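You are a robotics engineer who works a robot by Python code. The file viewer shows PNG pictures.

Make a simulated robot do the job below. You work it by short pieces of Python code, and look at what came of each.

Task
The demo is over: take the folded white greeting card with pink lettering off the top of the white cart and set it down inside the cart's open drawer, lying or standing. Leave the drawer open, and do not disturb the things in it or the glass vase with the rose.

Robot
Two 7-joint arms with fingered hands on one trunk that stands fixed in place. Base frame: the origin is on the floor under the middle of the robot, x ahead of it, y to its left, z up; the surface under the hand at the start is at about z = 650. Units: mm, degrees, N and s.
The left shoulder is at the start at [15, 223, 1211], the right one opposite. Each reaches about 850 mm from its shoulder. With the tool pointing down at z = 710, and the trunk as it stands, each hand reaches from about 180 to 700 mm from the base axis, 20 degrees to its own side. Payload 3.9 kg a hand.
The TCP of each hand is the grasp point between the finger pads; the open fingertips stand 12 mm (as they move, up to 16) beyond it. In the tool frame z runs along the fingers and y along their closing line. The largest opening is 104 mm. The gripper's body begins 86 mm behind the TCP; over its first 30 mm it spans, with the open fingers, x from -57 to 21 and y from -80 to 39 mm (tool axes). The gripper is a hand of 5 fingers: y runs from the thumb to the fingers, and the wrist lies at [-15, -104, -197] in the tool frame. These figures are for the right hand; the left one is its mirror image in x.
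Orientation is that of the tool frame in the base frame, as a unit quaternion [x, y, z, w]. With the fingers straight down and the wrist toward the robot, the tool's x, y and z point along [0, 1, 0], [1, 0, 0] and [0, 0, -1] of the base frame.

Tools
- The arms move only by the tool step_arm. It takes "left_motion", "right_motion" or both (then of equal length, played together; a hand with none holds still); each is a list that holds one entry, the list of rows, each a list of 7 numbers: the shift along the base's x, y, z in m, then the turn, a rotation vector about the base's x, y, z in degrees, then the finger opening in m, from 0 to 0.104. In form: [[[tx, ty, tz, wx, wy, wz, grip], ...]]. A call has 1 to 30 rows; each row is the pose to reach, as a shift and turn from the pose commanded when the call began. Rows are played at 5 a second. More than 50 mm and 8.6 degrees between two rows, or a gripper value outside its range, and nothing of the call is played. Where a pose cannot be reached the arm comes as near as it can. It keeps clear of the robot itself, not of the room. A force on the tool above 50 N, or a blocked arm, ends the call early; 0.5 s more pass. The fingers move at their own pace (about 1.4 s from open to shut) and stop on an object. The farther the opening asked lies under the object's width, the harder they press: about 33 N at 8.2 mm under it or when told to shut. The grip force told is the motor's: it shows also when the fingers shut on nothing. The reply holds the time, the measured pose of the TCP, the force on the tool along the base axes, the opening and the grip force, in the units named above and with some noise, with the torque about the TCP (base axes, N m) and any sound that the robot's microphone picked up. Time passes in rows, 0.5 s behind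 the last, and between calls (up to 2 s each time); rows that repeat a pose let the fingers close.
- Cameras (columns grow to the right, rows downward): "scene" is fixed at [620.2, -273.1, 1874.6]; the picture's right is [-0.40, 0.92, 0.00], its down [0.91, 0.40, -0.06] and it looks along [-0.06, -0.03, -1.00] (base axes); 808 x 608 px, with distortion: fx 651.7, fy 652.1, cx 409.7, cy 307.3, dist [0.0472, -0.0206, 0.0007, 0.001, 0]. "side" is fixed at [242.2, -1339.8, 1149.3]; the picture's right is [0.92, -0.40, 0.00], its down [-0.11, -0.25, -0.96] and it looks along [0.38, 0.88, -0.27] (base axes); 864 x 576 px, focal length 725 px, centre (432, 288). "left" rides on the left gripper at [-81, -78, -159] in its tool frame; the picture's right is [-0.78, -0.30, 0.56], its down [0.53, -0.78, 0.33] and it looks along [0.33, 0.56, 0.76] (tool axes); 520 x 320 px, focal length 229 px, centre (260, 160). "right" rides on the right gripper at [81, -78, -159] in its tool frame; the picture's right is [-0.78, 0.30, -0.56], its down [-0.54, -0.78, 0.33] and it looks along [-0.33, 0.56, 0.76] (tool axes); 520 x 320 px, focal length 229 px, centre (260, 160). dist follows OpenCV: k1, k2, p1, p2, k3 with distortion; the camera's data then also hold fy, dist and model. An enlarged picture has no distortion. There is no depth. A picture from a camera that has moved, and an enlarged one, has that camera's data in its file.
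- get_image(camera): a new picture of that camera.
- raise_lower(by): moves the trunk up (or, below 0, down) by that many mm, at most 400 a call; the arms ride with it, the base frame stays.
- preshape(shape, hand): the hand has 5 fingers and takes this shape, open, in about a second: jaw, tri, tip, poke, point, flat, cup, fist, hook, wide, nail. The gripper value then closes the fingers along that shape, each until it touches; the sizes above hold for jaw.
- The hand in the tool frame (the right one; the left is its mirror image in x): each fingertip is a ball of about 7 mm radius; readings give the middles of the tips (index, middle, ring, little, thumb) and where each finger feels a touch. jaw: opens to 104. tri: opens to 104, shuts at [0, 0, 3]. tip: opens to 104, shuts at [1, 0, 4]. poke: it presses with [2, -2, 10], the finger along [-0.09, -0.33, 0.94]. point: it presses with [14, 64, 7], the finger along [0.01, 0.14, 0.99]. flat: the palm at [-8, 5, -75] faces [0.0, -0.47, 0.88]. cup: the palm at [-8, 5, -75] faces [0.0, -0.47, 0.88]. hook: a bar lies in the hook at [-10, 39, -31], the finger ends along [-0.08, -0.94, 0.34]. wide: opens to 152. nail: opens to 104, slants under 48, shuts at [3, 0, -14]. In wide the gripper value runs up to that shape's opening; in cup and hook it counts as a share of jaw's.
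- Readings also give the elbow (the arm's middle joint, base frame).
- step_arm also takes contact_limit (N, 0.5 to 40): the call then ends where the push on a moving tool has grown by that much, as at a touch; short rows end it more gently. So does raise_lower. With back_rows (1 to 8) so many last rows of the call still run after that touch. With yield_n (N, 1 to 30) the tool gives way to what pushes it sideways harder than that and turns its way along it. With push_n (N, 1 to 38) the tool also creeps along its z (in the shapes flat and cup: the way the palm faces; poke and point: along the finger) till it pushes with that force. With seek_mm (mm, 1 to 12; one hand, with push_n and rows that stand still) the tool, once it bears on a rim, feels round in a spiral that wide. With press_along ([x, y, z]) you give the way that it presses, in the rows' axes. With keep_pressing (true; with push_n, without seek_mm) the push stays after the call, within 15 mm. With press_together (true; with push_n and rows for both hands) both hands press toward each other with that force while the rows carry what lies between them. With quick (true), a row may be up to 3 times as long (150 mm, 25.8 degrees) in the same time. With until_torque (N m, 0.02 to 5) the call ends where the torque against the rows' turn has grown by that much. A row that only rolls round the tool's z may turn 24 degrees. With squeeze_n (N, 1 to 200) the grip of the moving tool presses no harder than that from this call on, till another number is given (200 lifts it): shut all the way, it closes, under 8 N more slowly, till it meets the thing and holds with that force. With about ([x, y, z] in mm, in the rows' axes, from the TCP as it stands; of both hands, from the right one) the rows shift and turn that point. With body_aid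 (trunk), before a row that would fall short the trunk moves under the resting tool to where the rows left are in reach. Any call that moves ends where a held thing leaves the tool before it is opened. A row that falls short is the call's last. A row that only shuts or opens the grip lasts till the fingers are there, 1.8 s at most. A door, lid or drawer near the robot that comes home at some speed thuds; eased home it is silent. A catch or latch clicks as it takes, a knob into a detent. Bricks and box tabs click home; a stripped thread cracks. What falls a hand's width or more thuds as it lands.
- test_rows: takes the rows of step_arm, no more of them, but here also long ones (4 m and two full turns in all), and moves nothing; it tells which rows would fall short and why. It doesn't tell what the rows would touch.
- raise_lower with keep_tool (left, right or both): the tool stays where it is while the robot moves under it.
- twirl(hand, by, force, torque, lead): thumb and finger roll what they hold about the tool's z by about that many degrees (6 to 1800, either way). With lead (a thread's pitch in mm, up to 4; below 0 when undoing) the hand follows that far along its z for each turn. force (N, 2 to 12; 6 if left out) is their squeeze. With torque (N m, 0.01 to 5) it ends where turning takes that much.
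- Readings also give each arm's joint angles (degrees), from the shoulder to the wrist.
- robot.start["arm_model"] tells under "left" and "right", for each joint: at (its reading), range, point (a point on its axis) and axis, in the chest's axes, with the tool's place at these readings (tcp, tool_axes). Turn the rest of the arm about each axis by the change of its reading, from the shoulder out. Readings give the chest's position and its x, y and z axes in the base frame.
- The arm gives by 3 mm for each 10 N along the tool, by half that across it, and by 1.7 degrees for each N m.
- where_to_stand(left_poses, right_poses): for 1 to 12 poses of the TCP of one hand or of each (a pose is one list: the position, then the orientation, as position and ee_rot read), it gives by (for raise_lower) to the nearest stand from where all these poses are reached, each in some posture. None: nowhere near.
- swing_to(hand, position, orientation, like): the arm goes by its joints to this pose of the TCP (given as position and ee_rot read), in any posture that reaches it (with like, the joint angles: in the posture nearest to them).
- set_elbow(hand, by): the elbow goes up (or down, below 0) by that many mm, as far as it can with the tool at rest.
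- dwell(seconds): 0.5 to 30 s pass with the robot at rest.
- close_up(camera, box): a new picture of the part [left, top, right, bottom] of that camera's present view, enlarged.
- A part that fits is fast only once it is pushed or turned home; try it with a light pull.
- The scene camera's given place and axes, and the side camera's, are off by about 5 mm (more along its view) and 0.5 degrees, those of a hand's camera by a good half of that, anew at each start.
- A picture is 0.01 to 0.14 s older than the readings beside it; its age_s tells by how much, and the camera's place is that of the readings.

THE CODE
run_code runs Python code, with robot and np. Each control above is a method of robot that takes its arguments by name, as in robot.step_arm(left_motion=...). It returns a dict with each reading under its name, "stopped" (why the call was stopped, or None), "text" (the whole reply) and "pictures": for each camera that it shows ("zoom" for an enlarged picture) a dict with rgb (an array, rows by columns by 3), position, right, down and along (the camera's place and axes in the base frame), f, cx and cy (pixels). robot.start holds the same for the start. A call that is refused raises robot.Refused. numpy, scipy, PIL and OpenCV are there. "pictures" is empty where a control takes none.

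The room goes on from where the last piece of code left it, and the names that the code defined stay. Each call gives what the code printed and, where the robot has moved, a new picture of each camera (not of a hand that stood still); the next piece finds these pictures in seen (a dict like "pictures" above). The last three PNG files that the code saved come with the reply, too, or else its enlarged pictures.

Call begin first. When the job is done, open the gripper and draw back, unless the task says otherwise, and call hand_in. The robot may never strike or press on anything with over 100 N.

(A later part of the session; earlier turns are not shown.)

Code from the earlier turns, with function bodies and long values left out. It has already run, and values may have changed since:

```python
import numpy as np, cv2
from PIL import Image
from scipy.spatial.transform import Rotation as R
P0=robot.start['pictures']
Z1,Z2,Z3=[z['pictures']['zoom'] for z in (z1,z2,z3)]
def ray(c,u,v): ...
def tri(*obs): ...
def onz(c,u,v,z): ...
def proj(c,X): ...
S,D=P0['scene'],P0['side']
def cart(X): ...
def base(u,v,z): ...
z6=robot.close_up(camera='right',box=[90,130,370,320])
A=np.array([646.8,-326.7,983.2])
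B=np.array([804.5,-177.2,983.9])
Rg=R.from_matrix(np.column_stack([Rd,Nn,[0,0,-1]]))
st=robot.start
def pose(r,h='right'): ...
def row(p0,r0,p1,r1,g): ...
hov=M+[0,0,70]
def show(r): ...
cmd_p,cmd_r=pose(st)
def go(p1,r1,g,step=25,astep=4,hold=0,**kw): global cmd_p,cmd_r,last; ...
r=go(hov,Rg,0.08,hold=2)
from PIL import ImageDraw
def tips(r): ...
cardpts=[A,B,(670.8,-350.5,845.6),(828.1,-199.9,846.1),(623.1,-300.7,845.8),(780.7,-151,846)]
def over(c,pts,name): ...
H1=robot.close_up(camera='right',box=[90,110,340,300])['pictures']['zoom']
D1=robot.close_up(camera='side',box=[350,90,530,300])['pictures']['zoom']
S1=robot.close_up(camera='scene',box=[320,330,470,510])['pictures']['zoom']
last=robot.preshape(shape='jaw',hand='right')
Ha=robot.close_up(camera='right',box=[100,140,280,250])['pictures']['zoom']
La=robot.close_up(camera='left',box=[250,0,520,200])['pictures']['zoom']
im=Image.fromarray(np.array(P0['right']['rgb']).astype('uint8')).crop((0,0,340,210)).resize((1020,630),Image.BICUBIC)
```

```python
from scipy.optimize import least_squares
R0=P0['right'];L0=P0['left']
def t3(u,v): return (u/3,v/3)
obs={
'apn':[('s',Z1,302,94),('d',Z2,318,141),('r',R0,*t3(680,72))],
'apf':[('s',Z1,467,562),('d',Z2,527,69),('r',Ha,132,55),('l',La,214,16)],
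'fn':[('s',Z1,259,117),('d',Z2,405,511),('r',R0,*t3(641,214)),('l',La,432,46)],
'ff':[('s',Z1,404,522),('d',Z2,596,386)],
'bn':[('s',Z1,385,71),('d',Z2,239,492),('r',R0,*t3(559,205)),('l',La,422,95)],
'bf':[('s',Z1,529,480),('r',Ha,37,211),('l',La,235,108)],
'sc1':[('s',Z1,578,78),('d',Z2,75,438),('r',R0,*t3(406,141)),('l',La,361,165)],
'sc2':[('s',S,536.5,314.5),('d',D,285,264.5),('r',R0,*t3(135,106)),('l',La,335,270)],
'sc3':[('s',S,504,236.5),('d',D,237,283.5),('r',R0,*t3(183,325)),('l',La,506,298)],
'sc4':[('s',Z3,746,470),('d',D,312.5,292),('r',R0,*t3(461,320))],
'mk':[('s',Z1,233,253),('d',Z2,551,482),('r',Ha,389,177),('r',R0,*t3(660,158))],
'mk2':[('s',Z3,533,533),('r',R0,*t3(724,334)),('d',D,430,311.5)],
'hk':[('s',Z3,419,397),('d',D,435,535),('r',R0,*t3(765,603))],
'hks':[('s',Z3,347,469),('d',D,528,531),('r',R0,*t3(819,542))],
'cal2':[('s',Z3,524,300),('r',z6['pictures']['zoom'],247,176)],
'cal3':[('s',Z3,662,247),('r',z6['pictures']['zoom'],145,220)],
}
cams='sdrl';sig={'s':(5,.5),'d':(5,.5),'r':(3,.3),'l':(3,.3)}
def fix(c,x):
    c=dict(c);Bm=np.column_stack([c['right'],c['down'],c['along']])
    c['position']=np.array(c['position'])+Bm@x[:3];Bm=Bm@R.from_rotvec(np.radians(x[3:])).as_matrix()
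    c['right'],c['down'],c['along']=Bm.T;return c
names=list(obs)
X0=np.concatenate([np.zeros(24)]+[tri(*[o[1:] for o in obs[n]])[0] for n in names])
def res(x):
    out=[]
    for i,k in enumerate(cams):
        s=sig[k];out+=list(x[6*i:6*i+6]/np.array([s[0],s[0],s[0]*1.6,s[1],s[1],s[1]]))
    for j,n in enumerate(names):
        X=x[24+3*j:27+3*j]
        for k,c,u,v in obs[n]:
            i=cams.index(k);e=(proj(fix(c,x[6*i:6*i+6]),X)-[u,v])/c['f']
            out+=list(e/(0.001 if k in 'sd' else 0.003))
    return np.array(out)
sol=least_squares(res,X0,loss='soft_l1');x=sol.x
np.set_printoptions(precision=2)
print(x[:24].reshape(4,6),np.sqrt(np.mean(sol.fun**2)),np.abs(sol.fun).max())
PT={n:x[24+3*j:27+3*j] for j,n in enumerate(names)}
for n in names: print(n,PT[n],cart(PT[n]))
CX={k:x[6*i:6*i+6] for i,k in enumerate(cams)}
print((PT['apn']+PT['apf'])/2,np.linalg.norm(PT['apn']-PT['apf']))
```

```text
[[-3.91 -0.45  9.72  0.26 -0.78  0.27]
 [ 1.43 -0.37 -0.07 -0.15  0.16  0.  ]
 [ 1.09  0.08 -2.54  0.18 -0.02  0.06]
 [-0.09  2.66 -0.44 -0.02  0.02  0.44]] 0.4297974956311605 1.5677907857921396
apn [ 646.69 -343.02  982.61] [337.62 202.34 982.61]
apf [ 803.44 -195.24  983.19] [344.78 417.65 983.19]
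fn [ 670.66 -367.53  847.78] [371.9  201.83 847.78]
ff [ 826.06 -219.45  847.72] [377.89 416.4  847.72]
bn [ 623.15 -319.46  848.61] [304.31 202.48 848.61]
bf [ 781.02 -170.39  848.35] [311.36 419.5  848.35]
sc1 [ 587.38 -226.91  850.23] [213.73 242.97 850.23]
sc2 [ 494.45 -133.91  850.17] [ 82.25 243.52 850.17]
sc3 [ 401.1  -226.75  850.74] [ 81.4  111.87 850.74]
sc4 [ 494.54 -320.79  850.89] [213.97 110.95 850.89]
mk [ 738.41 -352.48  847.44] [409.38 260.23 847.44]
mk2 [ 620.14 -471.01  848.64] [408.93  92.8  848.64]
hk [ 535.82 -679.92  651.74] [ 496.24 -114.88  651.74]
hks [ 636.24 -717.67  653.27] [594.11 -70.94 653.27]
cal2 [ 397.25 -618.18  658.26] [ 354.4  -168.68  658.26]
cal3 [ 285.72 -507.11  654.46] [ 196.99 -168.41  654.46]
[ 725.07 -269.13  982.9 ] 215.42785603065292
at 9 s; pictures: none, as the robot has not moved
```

```python
Sf=fix(S,CX['s']);Df=fix(D,CX['d']);Z3f=fix(Z3,CX['s'])
c0=onz(Sf,513,152,848); c1=onz(Sf,100,312,848)
U=(c1-c0);U/=np.linalg.norm(U);V=np.array([-U[1],U[0],0]);print(c0,U,V)
for n,p in dict(floor_fr=(122,289),cal1=(487,207),cal2=(524,300),cal3=(662,247),mk1=(246,305),mk2=(265,431),hk1=(419,397),hk2=(335,437),hk3=(347,469),fl4=(552,120)).items():
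    print(n,cart(onz(Z3f,*p,652)))
print('front top',cart(tri((Z3f,318,100),(Df,281,550))[0]))
A,B=PT['apn'],PT['apf'];Rd=(B-A);Rd[2]=0;Rd/=np.linalg.norm(Rd);Nn=np.array([Rd[1],-Rd[0],0]);M=(A+B)/2
Rg=R.from_matrix(np.column_stack([Rd,Nn,[0,0,-1]]))
G=M+Rd*2
go(G+[0,0,65],Rg,0.07,step=10);r=go(G+[0,0,20],Rg,0.07,step=10,hold=2);show(r)
Hb=robot.close_up(camera='right',box=[60,100,360,300])['pictures']['zoom']
Db=robot.close_up(camera='side',box=[350,130,530,300])['pictures']['zoom']
cp=[PT[k] for k in ('apn','apf','fn','ff','bn','bf')]
over(fix(Hb,CX['r']),cp+tips(last),'a.png');over(fix(Db,CX['d']),cp+tips(last),'b.png')
```

```text
[ 271.25 -266.67  848.  ] [ 0.71 -0.71  0.  ] [0.71 0.71 0.  ]
floor_fr [ 736.64 -330.87  652.  ]
cal1 [ 339.69 -270.38  652.  ]
cal2 [ 338.5  -160.68  652.  ]
cal3 [ 180.59 -160.26  652.  ]
mk1 [ 617.99 -265.23  652.  ]
mk2 [ 645.03 -129.57  652.  ]
hk1 [ 479.53 -103.67  652.  ]
hk2 [577.68 -96.19 652.  ]
hk3 [577.5  -59.39 652.  ]
fl4 [ 240.61 -334.38  652.  ]
front top [ 446.67 -364.32  796.92]
stopped None
time 14.1
right_position [728.0, -266.8, 1003.8]
right_ee_rot [0.93, 0.368, -0.003, 0.0]
right_ft_force [-0.4, 0.8, 0.2]
right_moment [0.0, 0.01, 0.01]
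right_opening 68.8
right_grasp_force 0.0
right_fingertips [[6.5, 41.5, 3.9], [-10.5, 41.5, 3.6], [-28.1, 42.3, -0.6], [-42.2, 41.6, -12.4], [0.6, -43.1, 3.6]]
right_joint angles [85.1, 4.7, -52.8, 17.8, 21.8, -74.6, 59.2]
right_elbow [342.3, -233.0, 1186.6]
chest position [-21.9, 0.0, 1209.5]
at 14 s; pictures: scene, right, side, a.png, b.png
```

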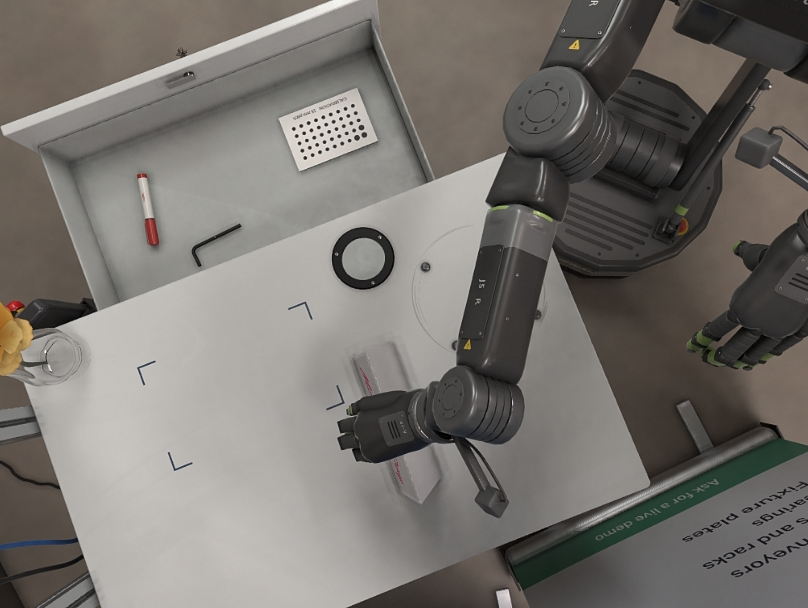

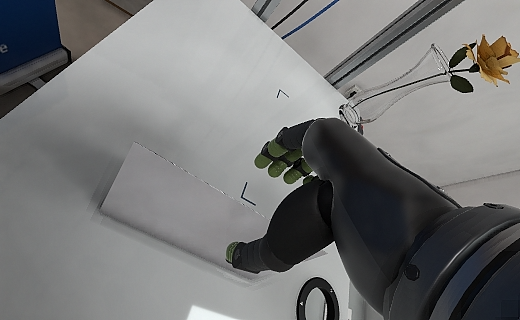

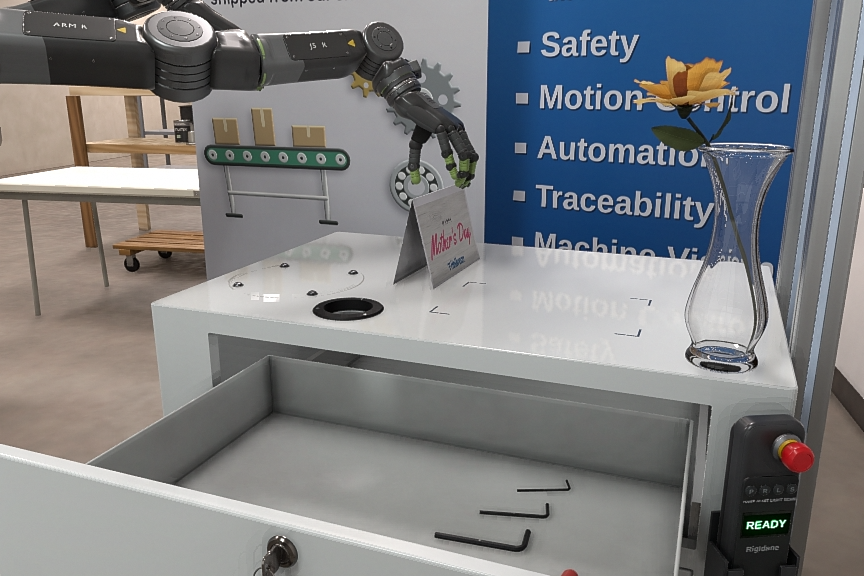

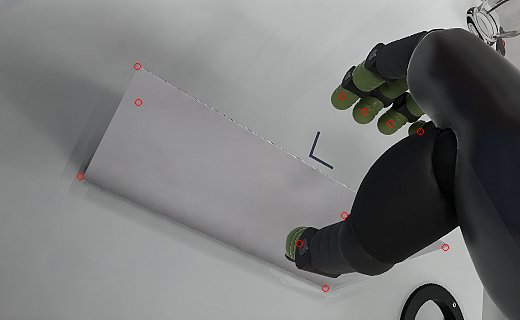

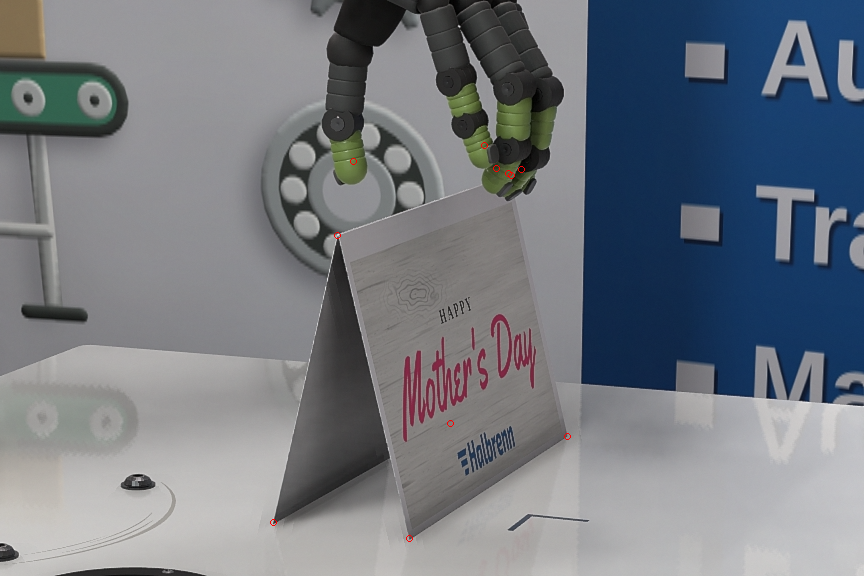

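```python
r=go(G+[0,0,-32],Rg,0.07,step=8,contact_limit=3);show(r)
if not r['stopped']:
    r=go(cmd_p,Rg,0.036,hold=3,squeeze_n=4);show(r)
def look(hb=[60,60,400,290],db=[350,130,530,300],pts=[]):
    H=robot.close_up(camera='right',box=hb)['pictures']['zoom']
    Dd=robot.close_up(camera='side',box=db)['pictures']['zoom']
    H=fix(H,CX['r']);Dd=fix(Dd,CX['d'])
    over(H,pts,'a.png');over(Dd,pts,'b.png');return H,Dd
Hc,Dc=look(pts=cp)
```

```text
stopped None
time 17.0
right_position [727.6, -267.7, 951.1]
right_ee_rot [0.93, 0.369, -0.001, 0.0]
right_ft_force [-0.1, 0.5, 0.3]
right_moment [-0.01, 0.02, 0.04]
right_opening 68.8
right_grasp_force 0.1
right_fingertips [[6.5, 41.5, 3.9], [-10.5, 41.5, 3.6], [-28.1, 42.3, -0.6], [-42.2, 41.6, -12.4], [0.6, -43.1, 3.6]]
right_joint angles [83.1, 1.8, -58.2, 9.5, 26.0, -66.3, 60.5]
right_elbow [340.0, -215.4, 1177.0]
chest position [-22.0, 0.1, 1209.2]
stopped None
time 19.2
right_position [727.9, -267.7, 951.4]
right_ee_rot [0.93, 0.369, -0.001, 0.0]
right_ft_force [0.4, 0.5, 0.1]
right_moment [0.0, 0.03, 0.0]
right_opening 37.2
right_grasp_force 0.0
right_fingertips [[6.1, 25.0, 4.5], [-10.6, 24.9, 4.0], [-27.8, 25.0, 1.0], [-42.3, 27.4, -12.9], [-0.3, -25.8, 3.5]]
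right_joint angles [83.3, 1.7, -58.2, 9.3, 26.0, -66.2, 60.4]
right_elbow [339.2, -218.2, 1174.4]
chest position [-21.8, 0.1, 1209.0]
at 19 s; pictures: scene, right, side, a.png, b.png
```

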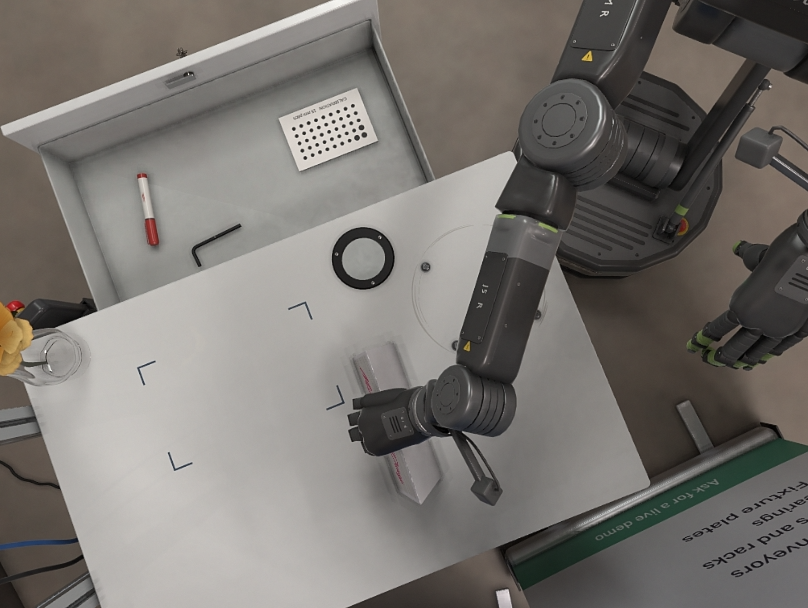

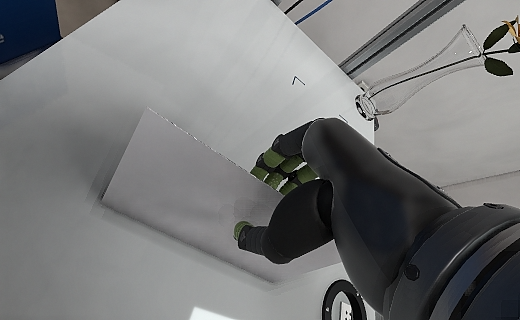

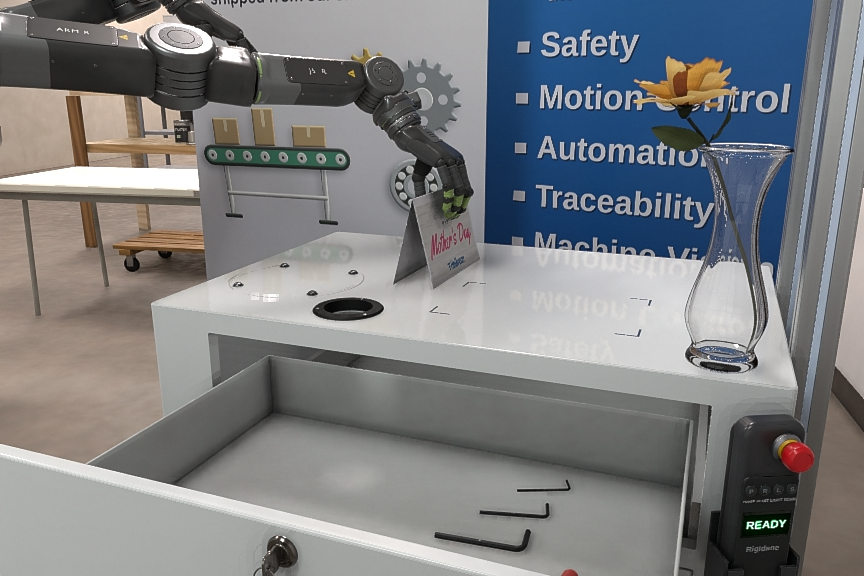

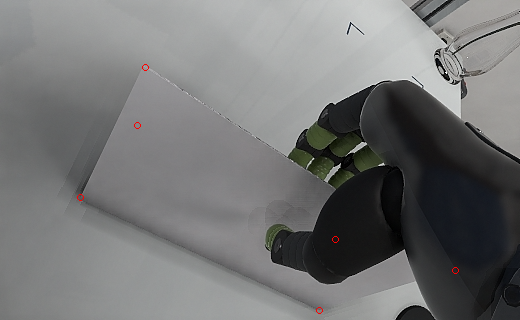

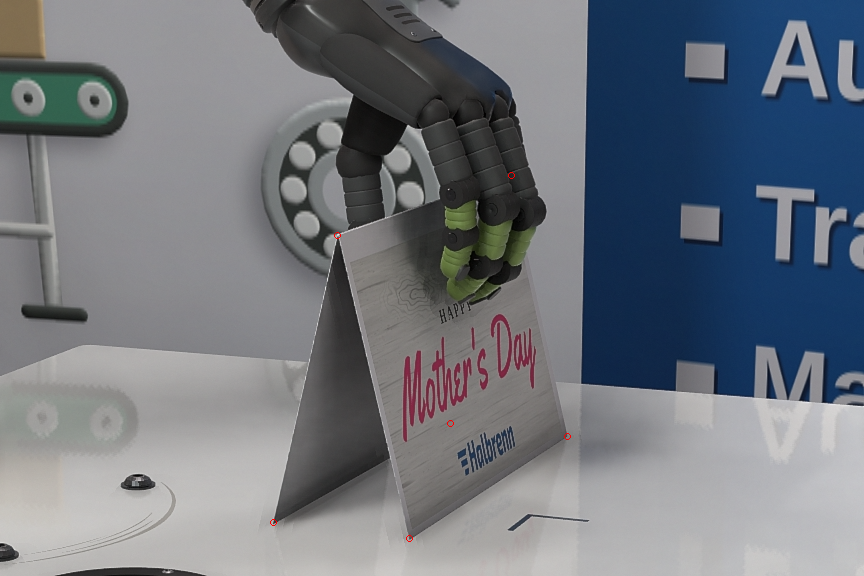

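```python
r=go(cmd_p,Rg,0.0,hold=7,squeeze_n=4);print('\n'.join(l for l in r['text'].split('\n') if not l.startswith('left')))
Hc,Dc=look(pts=cp)
```

```text
time: 22.3
right_position: [727.9, -267.7, 951.4]
right_ee_rot: [0.93, 0.369, -0.002, 0.0]
right_ft_force: [-0.3, -0.9, 0.0]
right_mean force: [0.11, -0.09, 0.18]
right_moment: [-0.02, 0.0, 0.0]
right_opening: 3.3
right_grasp_force: 4.1
right_shape: jaw
right_fingertips: [[5.8, 5.4, 3.9], [-10.6, 4.1, 2.5], [-27.9, 10.1, -0.3], [-42.9, 2.3, -11.7], [-0.7, -10.5, 2.9]]
right_touch: [[6.4, -0.6, 2.6], [-10.8, -1.8, 2.5], -, -, [-0.6, -3.0, 1.6]]
right_joint angles: [83.3, 1.7, -58.2, 9.3, 26.0, -66.2, 60.4]
right_elbow: [339.2, -218.2, 1174.4]
right joints allow a turn about the tool's z of: [0.0, -60.0]
trunk travel left (down, up): [-325.0, 66.0]
chest position: [-21.8, 0.1, 1209.0]
chest axes: [[0.9998, 0.0, -0.0199], [0.0, 1.0, 0.0003], [0.0199, -0.0003, 0.9998]]
at 22 s; pictures: scene, right, side, a.png, b.png
```

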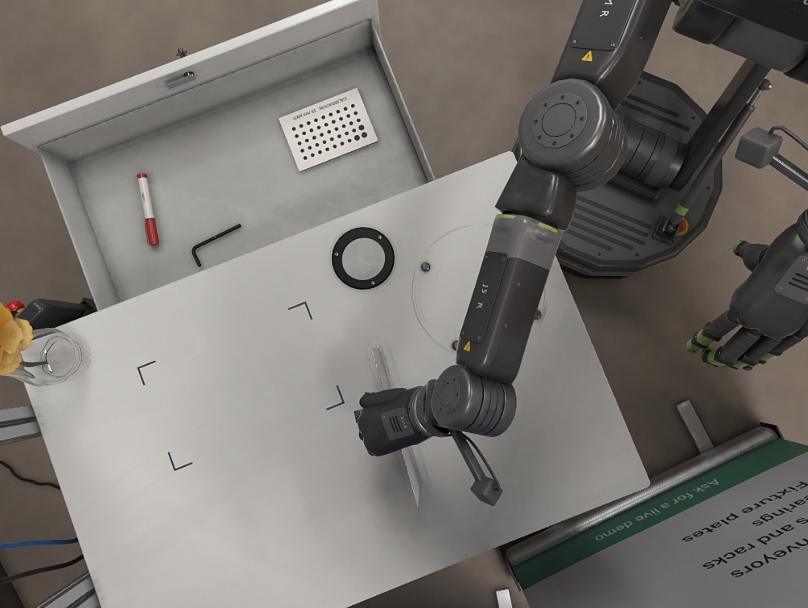

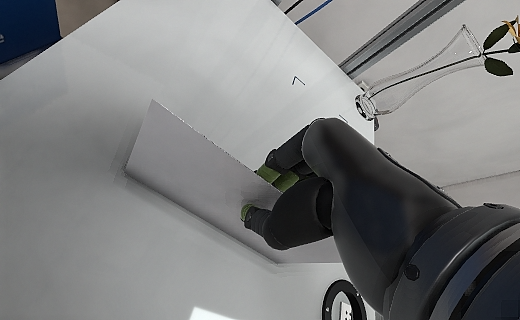

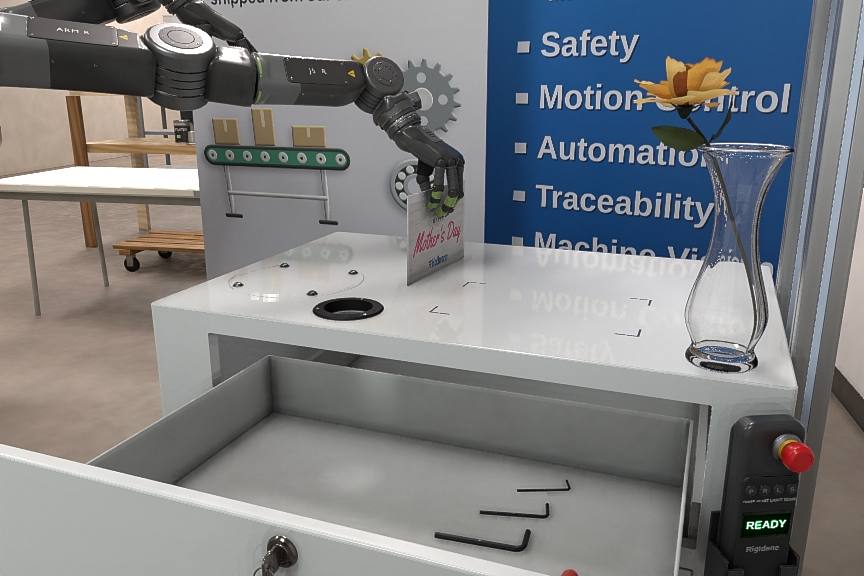

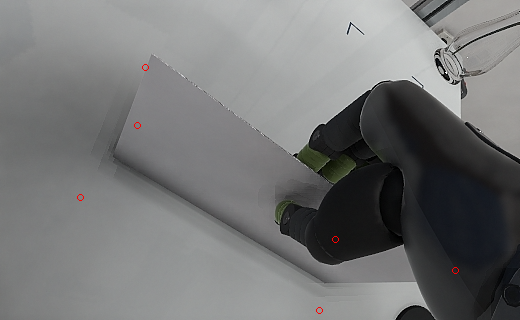

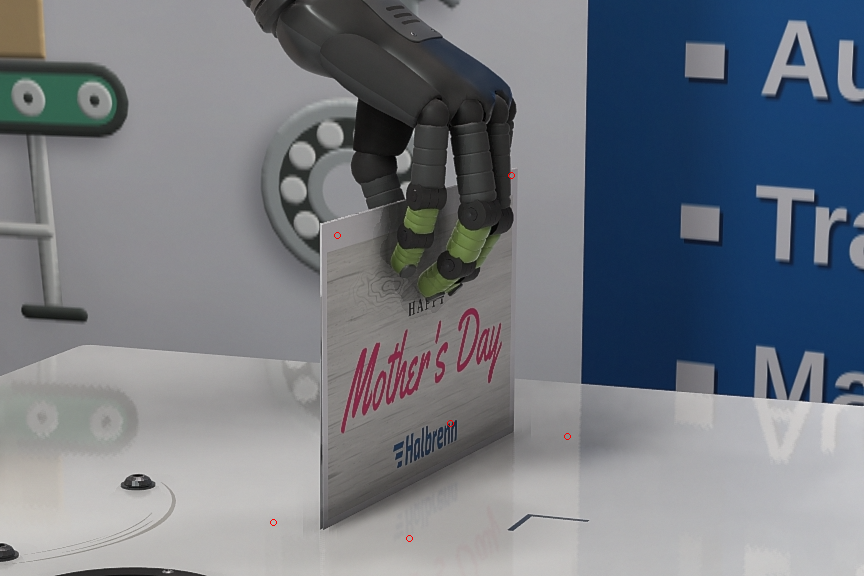

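```python
def show(r):
    for k in ('stopped','time','right_position','right_ee_rot','right_ft_force','right_mean force','right_opening','right_grasp_force','right_fingertips','right_touch','right_joint angles','right_elbow'):
        print(k,r.get(k))
r=go(cmd_p+np.array([-6,-6,60]),Rg,0.0,step=8,hold=2);show(r)
Hc,Dc=look(db=[340,100,540,300])
```

```text
stopped None
time 25.9
right_position [721.0, -273.0, 1011.5]
right_ee_rot [0.93, 0.369, -0.002, 0.0]
right_ft_force [-0.7, -1.0, -0.3]
right_mean force [-0.04, 0.01, -0.16]
right_opening 0.0
right_grasp_force 3.9
right_fingertips [[5.0, 4.0, 4.2], [-11.2, 1.6, 3.8], [-27.9, 10.1, -0.3], [-43.0, 0.6, -12.0], [-0.7, -10.5, 2.9]]
right_touch [[6.9, -1.2, 3.2], [-9.5, -2.7, 3.1], None, None, [-0.8, -4.4, 1.9]]
right_joint angles [83.9, 10.0, -57.2, 28.4, 26.2, -79.6, 61.5]
right_elbow [337.1, -261.9, 1181.3]
at 26 s; pictures: scene, right, side, a.png, b.png
```

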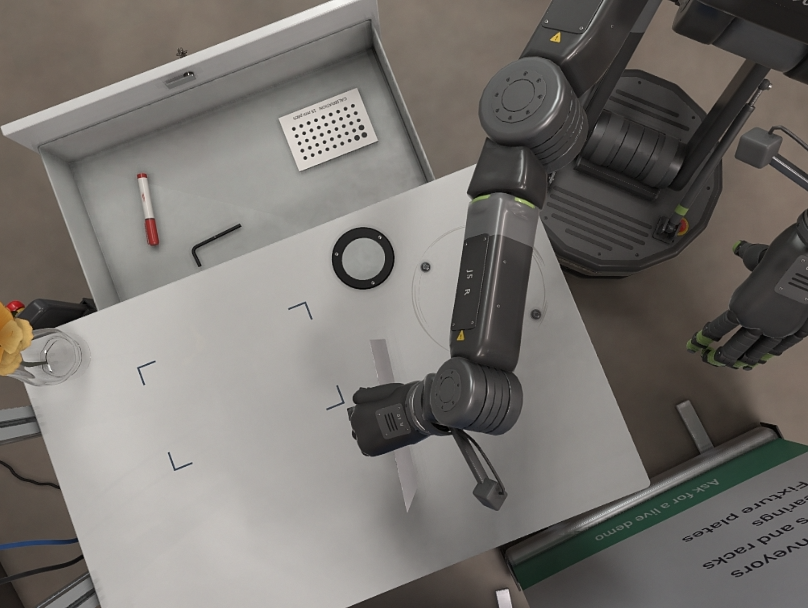

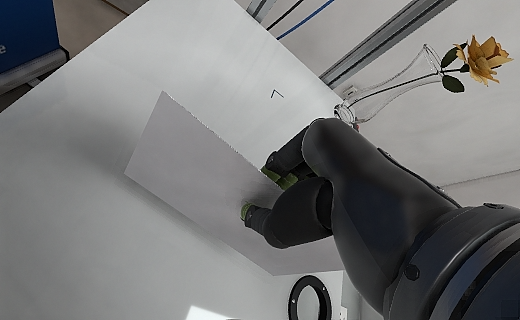

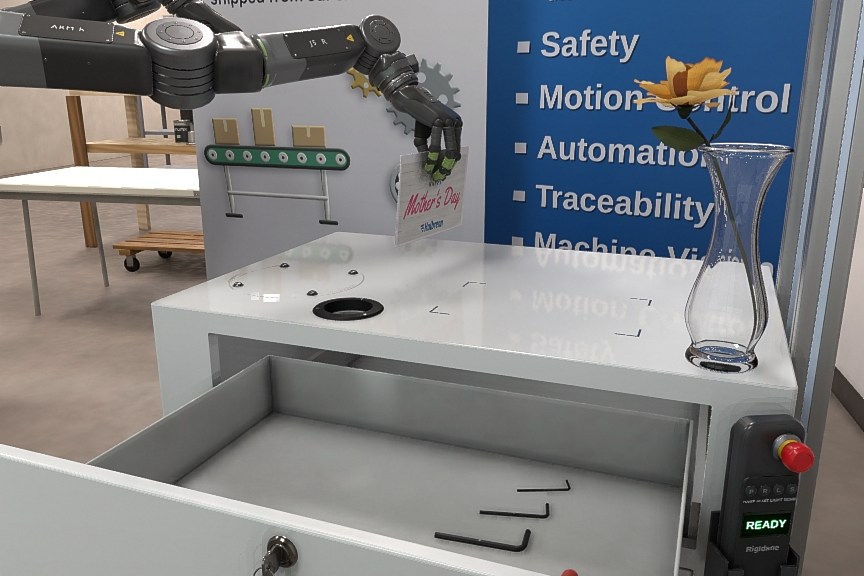

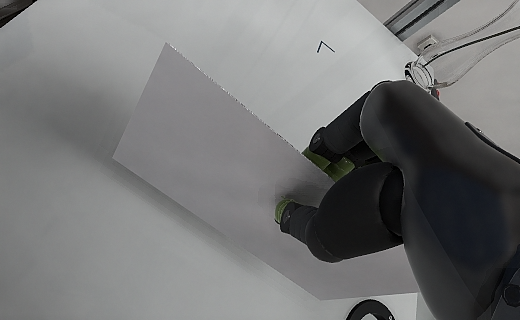

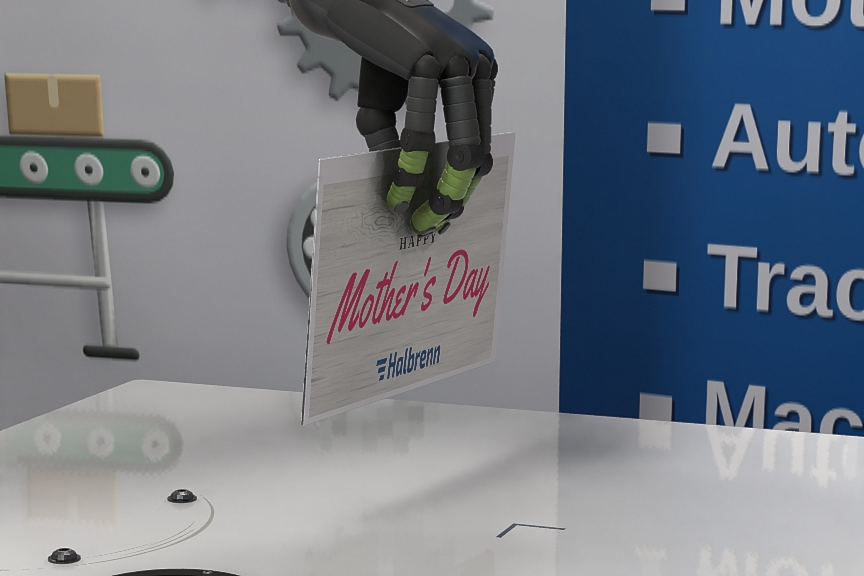

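```python
W,Hh=215.9,139.7
loc={'rn':(-W/2,0,0),'rf':(W/2,0,0),'bn':(-W/2,0,Hh),'bf':(W/2,0,Hh)}
def fitcard(ob,r):
    p,q=pose(r)
    def f(x):
        Rr=q*R.from_rotvec(np.radians(x[3:]));o=p+q.apply(x[:3])
        return np.concatenate([(proj(c,o+Rr.apply(loc[k]))-[u,v])/c['f']*np.linalg.norm(o-c['position']) for k,c,u,v in ob])
    s=least_squares(f,[0,0,-35,0,0,0]);x=s.x
    Rr=q*R.from_rotvec(np.radians(x[3:]));o=p+q.apply(x[:3])
    print('in tool',x,'res mm',np.abs(s.fun).max())
    for k in loc: print(k,o+Rr.apply(loc[k]),cart(o+Rr.apply(loc[k])))
    return x
Sn=fix(seen['scene'],CX['s'])
xc=fitcard([('rf',Hc,166,42),('bf',Hc,113,157),('bn',Hc,322,300),('rn',Dc,319,159),('rf',Dc,515,132),('bn',Dc,302,425),('bf',Dc,497,359),('rn',Sn,371,340),('rf',Sn,407,513)],last)
Rcard=R.from_matrix(np.column_stack([V,U,[0,0,-1]]))
def toolfor(o,Rc,xc):
    q=Rc*R.from_rotvec(np.radians(xc[3:])).inv();return o-q.apply(xc[:3]),q
pt,qt=toolfor(base(408,-180,650+Hh),Rcard,xc)
print(pt,qt.as_quat())
hi=pt.copy();hi[2]=1012
print(robot.test_rows(right_motion=[[row(cmd_p,cmd_r,hi,qt,0),row(cmd_p,cmd_r,pt,qt,0)]])['text'])
```

```text
in tool [ -4.2   -0.04 -36.48   4.62   0.24   7.51] res mm 1.4293404859924883
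rn [ 630.47 -338.89 1048.54] [ 304.53  203.75 1048.54]
rf [ 805.64 -212.7  1047.45] [ 338.59  416.94 1047.45]
bn [ 623.24 -330.06  909.31] [293.17 204.85 909.31]
bf [ 798.41 -203.87  908.22] [327.23 418.05 908.22]
[ 436.05 -681.63  753.3 ] [0.9  0.44 0.01 0.04]
every row is in reach
right fingertips at the last pose, as now bent (base frame): [[442.0, -679.0, 750.0], [431.0, -691.0, 750.0], [427.0, -709.0, 755.0], [410.0, -714.0, 767.0], [428.0, -675.0, 751.0]]
at 26 s; pictures: scene, side
```

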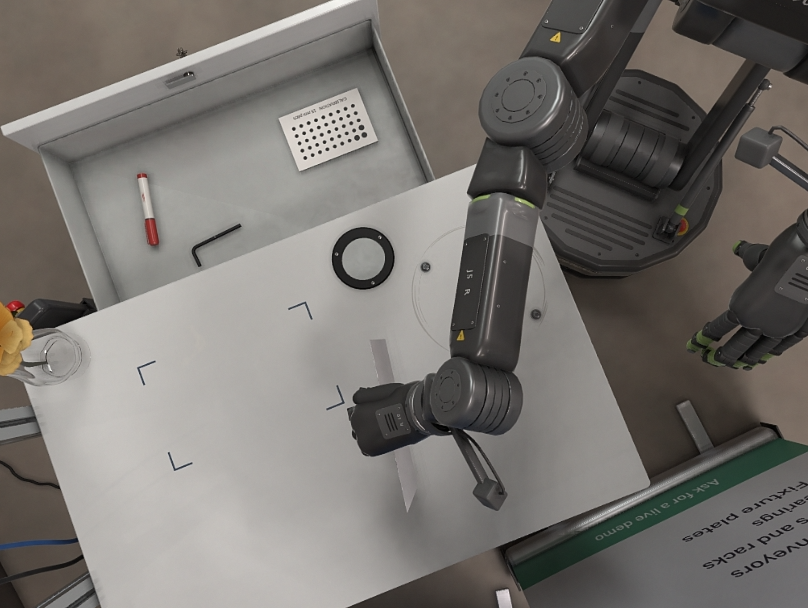

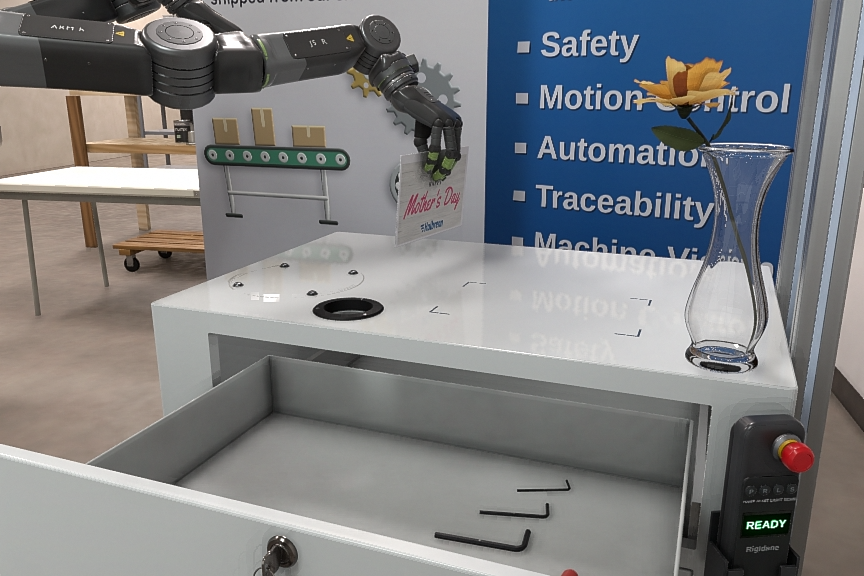

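```python
mid=(cmd_p+hi)/2
r=go(mid,Rg,0.0,step=16);print(r['stopped'],r['right_touch'])
if not r['stopped']:
    r=go(hi,qt,0.0,step=16,hold=2)
show(r)
Hc,Dc=look(hb=[0,0,520,320],db=[200,80,560,420])
```

```text
None [[6.5, -1.4, 2.9], [-9.2, -3.7, 3.6], None, None, [-0.6, -3.4, 3.0]]
stopped None
time 35.5
right_position [436.0, -680.9, 1012.8]
right_ee_rot [0.898, 0.439, 0.013, 0.036]
right_ft_force [0.3, -1.0, -0.5]
right_mean force [-0.06, 0.16, 0.03]
right_opening 0.0
right_grasp_force 3.9
right_fingertips [[5.0, 4.0, 4.2], [-11.2, 1.6, 3.8], [-27.9, 10.1, -0.3], [-43.0, 0.6, -12.0], [-0.7, -10.5, 2.9]]
right_touch [[6.9, -1.0, 2.5], [-10.2, -2.6, 3.3], None, None, [-0.4, -3.6, 3.0]]
right_joint angles [44.1, 89.5, -43.8, 81.4, 65.4, -54.4, 37.3]
right_elbow [36.6, -552.1, 1211.1]
at 35 s; pictures: scene, right, side, a.png, b.png
```

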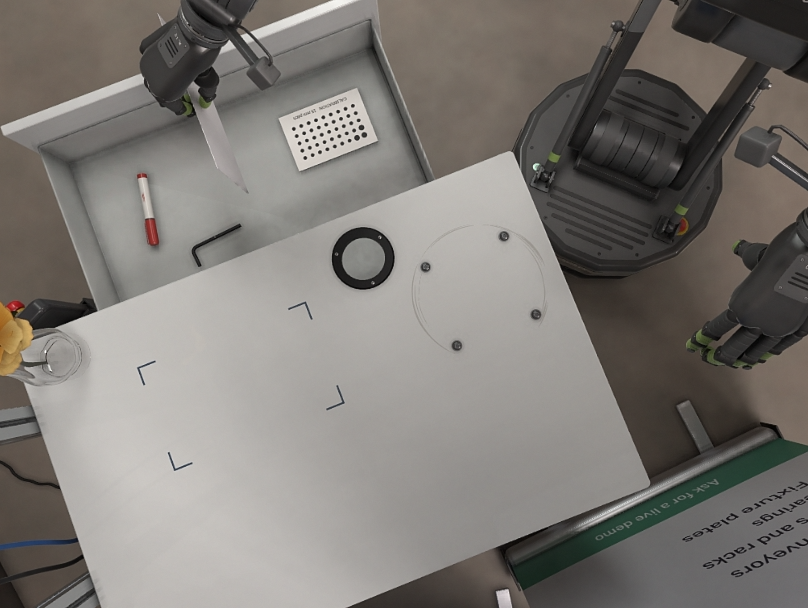

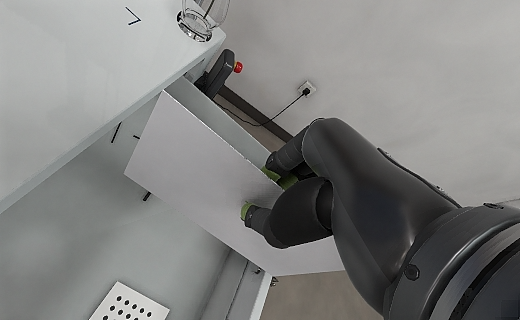

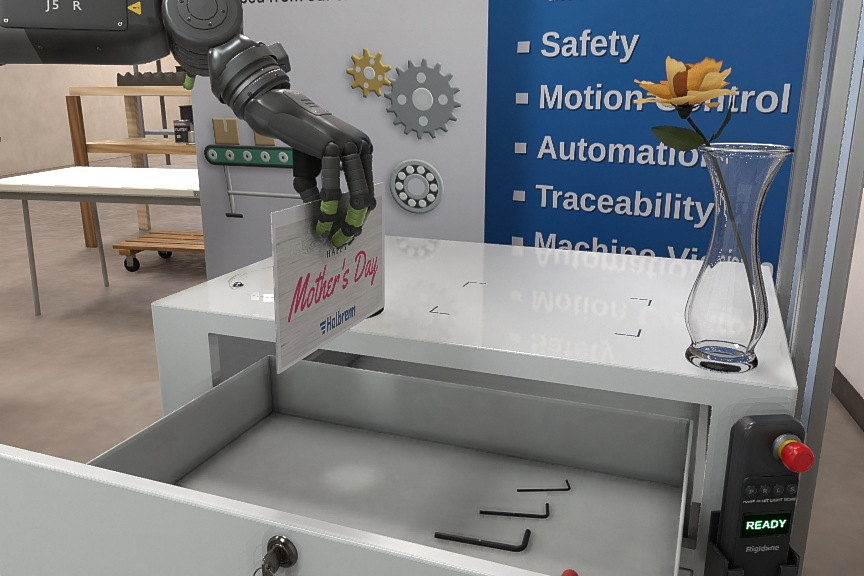

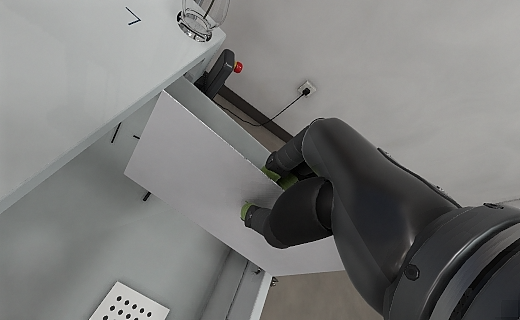

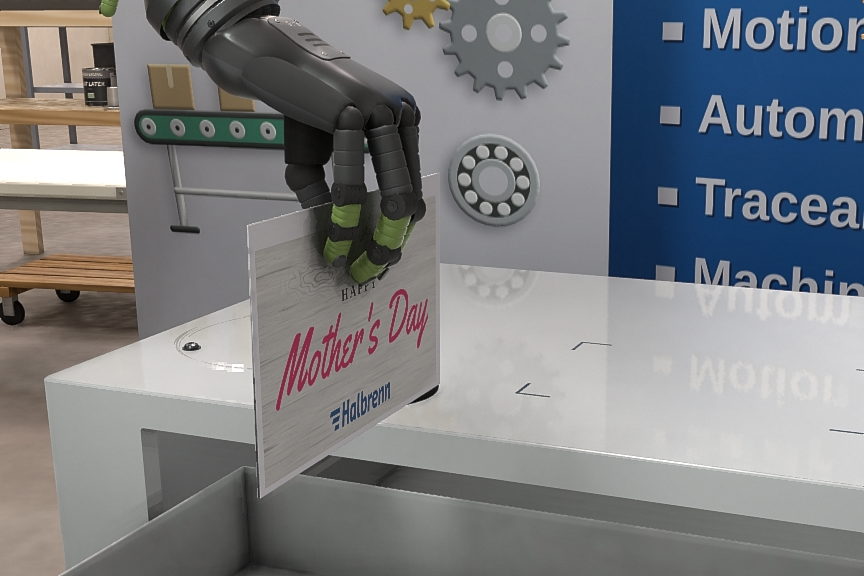

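```python
Sn=fix(seen['scene'],CX['s'])
xc=fitcard([('rf',Hc,162,90),('bf',Hc,124,173),('bn',Hc,274,276),('rn',Dc,247,225),('rf',Dc,439,173),('bn',Dc,259,498),('rn',Sn,158,13),('rf',Sn,232,184),('bf',Sn,248,192)],last)
print('lock',[cart(onz(Z3f,341,138,z)) for z in (750,780)],[cart(onz(Z3f,292,157,z)) for z in (750,780)])
r=go(pt+[0,0,110],qt,0.0,step=15);print(r['stopped'],r['right_elbow'])
if not r['stopped']:
    r=go(pt+[0,0,25],qt,0.0,step=10,hold=2,contact_limit=3)
show(r)
Hc,Dc=look(hb=[0,0,520,320],db=[200,320,584,576])
```

```text
in tool [  3.18  -1.55 -33.43   4.36  -2.68   6.92] res mm 14.40922812098948
rn [ 358.74 -751.98 1051.42] [ 405.79 -280.21 1051.42]
rf [ 511.05 -599.34 1040.56] [ 404.98  -64.58 1040.56]
bn [ 354.12 -757.29  911.9 ] [ 406.3  -287.23  911.9 ]
bf [ 506.43 -604.65  901.04] [405.48 -71.61 901.04]
lock [array([ 443.37, -348.36,  750.  ]), array([ 438.28, -332.51,  780.  ])] [array([ 495.44, -348.2 ,  750.  ]), array([ 488.94, -332.36,  780.  ])]
None [57.2, -548.0, 1161.9]
stopped None
time 42.5
right_position [435.4, -680.8, 780.1]
right_ee_rot [0.898, 0.439, 0.013, 0.036]
right_ft_force [-0.1, -0.2, 0.6]
right_mean force [-0.05, 0.36, -0.27]
right_opening 0.0
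right_grasp_force 3.9
right_fingertips [[5.0, 4.0, 4.2], [-11.2, 1.6, 3.8], [-27.9, 10.1, -0.3], [-43.0, 0.6, -12.0], [-0.1, -9.2, 1.9]]
right_touch [[6.1, -0.9, 3.0], [-10.6, -2.4, 2.9], None, None, [-0.2, -3.5, 3.4]]
right_joint angles [32.4, 73.0, -58.0, 62.7, 51.1, -26.9, 51.3]
right_elbow [83.0, -530.1, 1120.7]
at 43 s; pictures: scene, right, side, a.png, b.png
```

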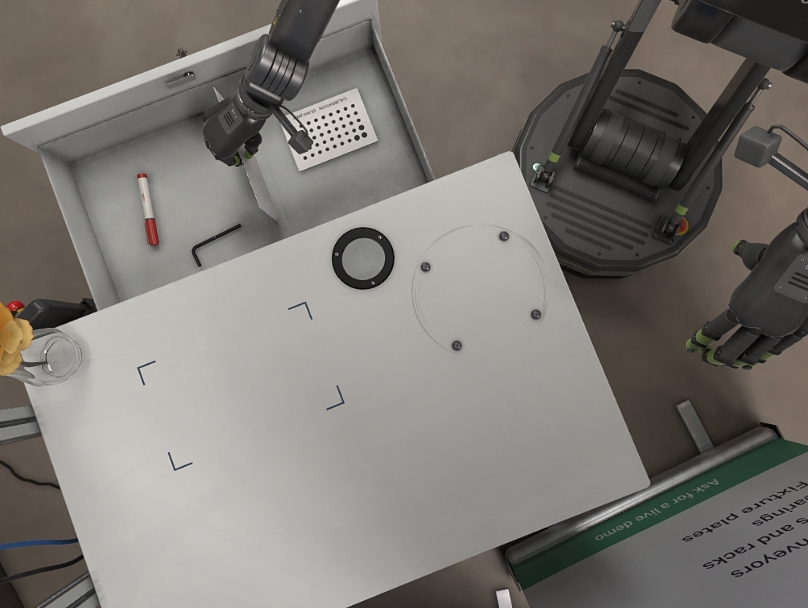

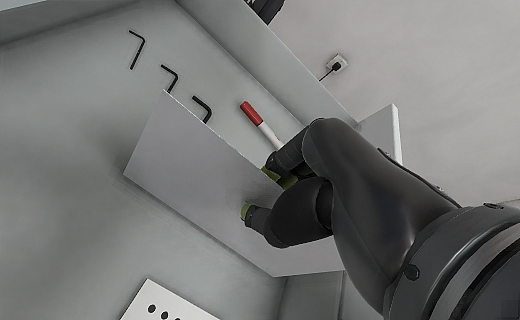

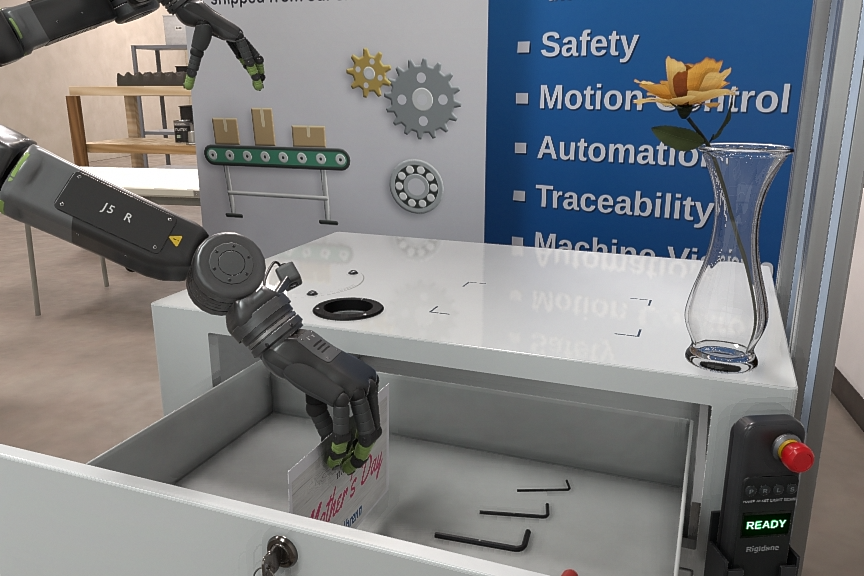

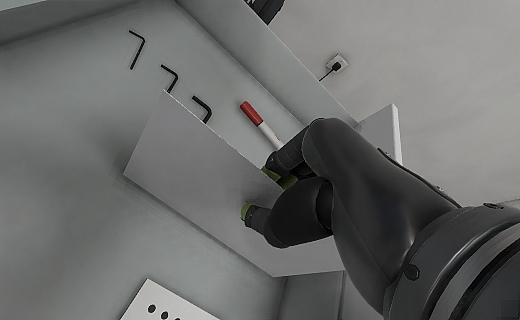

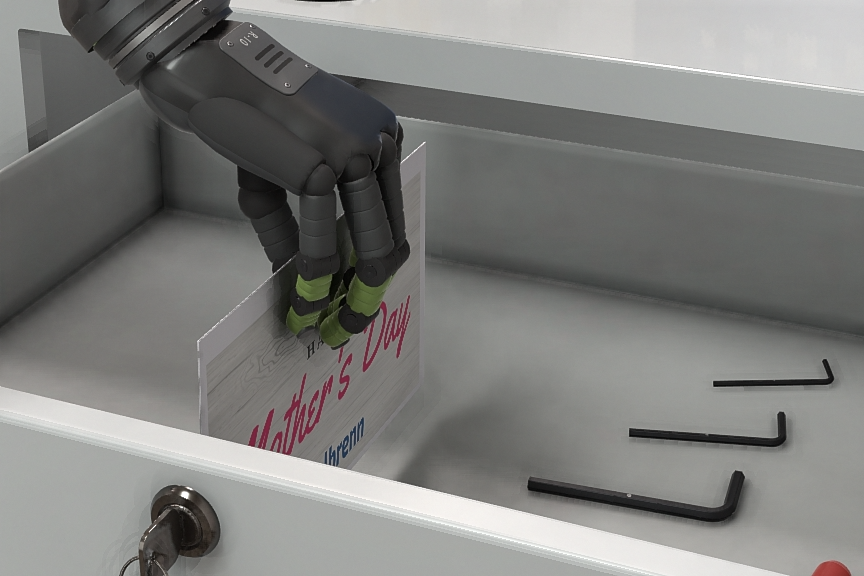

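```python
xc=fitcard([('rf',Hc,163,90),('bf',Hc,123,173),('bn',Hc,273,276),('rn',Dc,198,341),('rf',Dc,426,142),('bf',Dc,424,382)],last)
He=fix(robot.close_up(camera='right',box=[100,10,260,130])['pictures']['zoom'],CX['r'])
Hf=fix(robot.close_up(camera='right',box=[100,220,260,320])['pictures']['zoom'],CX['r'])
print('hk short',tri((Hc,193,97),(Dc,739,472),(Z3f,347,469)))
print('hk2 short',tri((Hc,162,66),(Dc,781,413)))
print('hk3 short',tri((Hc,129,31),(Dc,825,360)))
print('cal2',tri((Hc,147,278),(Z3f,524,300),(fix(z6['pictures']['zoom'],CX['r']),247,176)))
```

```text
in tool [ -3.79   2.77 -35.5    5.89  -0.03   7.12] res mm 0.3893322933338756
rn [ 356.93 -759.89  816.35] [ 410.12 -287.08  816.35]
rf [ 509.67 -607.31  815.13] [409.65 -71.18 815.13]
bn [ 353.8  -757.88  676.7 ] [ 406.49 -287.87  676.7 ]
bf [ 506.55 -605.3   675.48] [406.02 -71.98 675.48]
hk short (array([ 636.2 , -717.03,  653.24]), array([1.65, 1.37, 0.52]))
hk2 short (array([ 686.44, -677.32,  651.86]), array([1.35, 1.35]))
hk3 short (array([ 741.14, -638.36,  650.38]), array([1.2, 1.2]))
cal2 (array([ 398.  , -618.46,  657.27]), array([1.42, 0.97, 0.48]))
at 43 s; pictures: 052_zoom.png, 053_zoom.png
```

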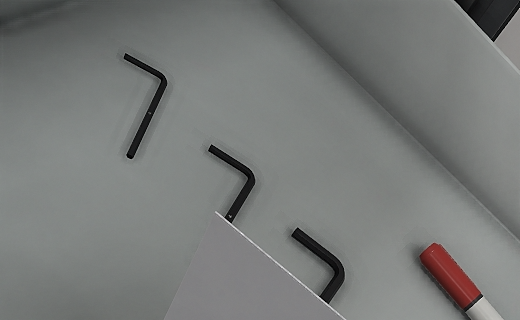

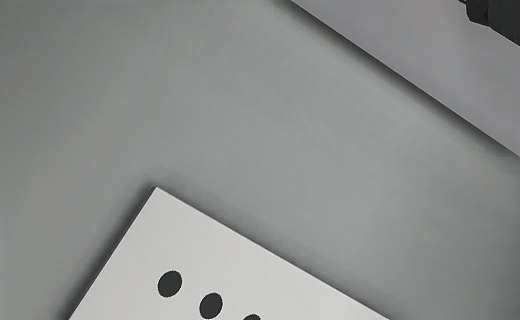

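```python
pt,qt=toolfor(base(408,-180,650+Hh),Rcard,xc)
r=go(pt+[0,0,8],qt,0.0,step=6,hold=2,contact_limit=3);print(r['stopped'],r['right_position'],r.get('right_mean force'))
r=go(pt+[0,0,-0.5],qt,0.0,step=2,hold=4,contact_limit=2);show(r)
Hc,Dc=look(hb=[60,60,400,290],db=[200,320,584,576])
```

```text
None [434.2, -679.0, 762.1] [-0.41, -0.11, -0.2]
stopped None
time 45.7
right_position [434.1, -679.1, 754.2]
right_ee_rot [0.897, 0.439, 0.02, 0.047]
right_ft_force [-0.8, 0.3, -0.7]
right_mean force [0.02, 0.1, -0.1]
right_opening 0.0
right_grasp_force 3.6
right_fingertips [[5.0, 4.0, 4.2], [-11.2, 1.6, 3.8], [-27.9, 10.1, -0.3], [-43.0, 0.6, -12.0], [-0.1, -9.2, 1.9]]
right_touch [[6.4, -1.0, 3.5], [-9.6, -3.2, 2.9], None, None, [-0.1, -3.0, 2.6]]
right_joint angles [29.4, 70.2, -57.1, 60.1, 44.8, -23.4, 56.8]
right_elbow [84.5, -524.2, 1101.8]
at 46 s; pictures: scene, right, side, a.png, b.png
```

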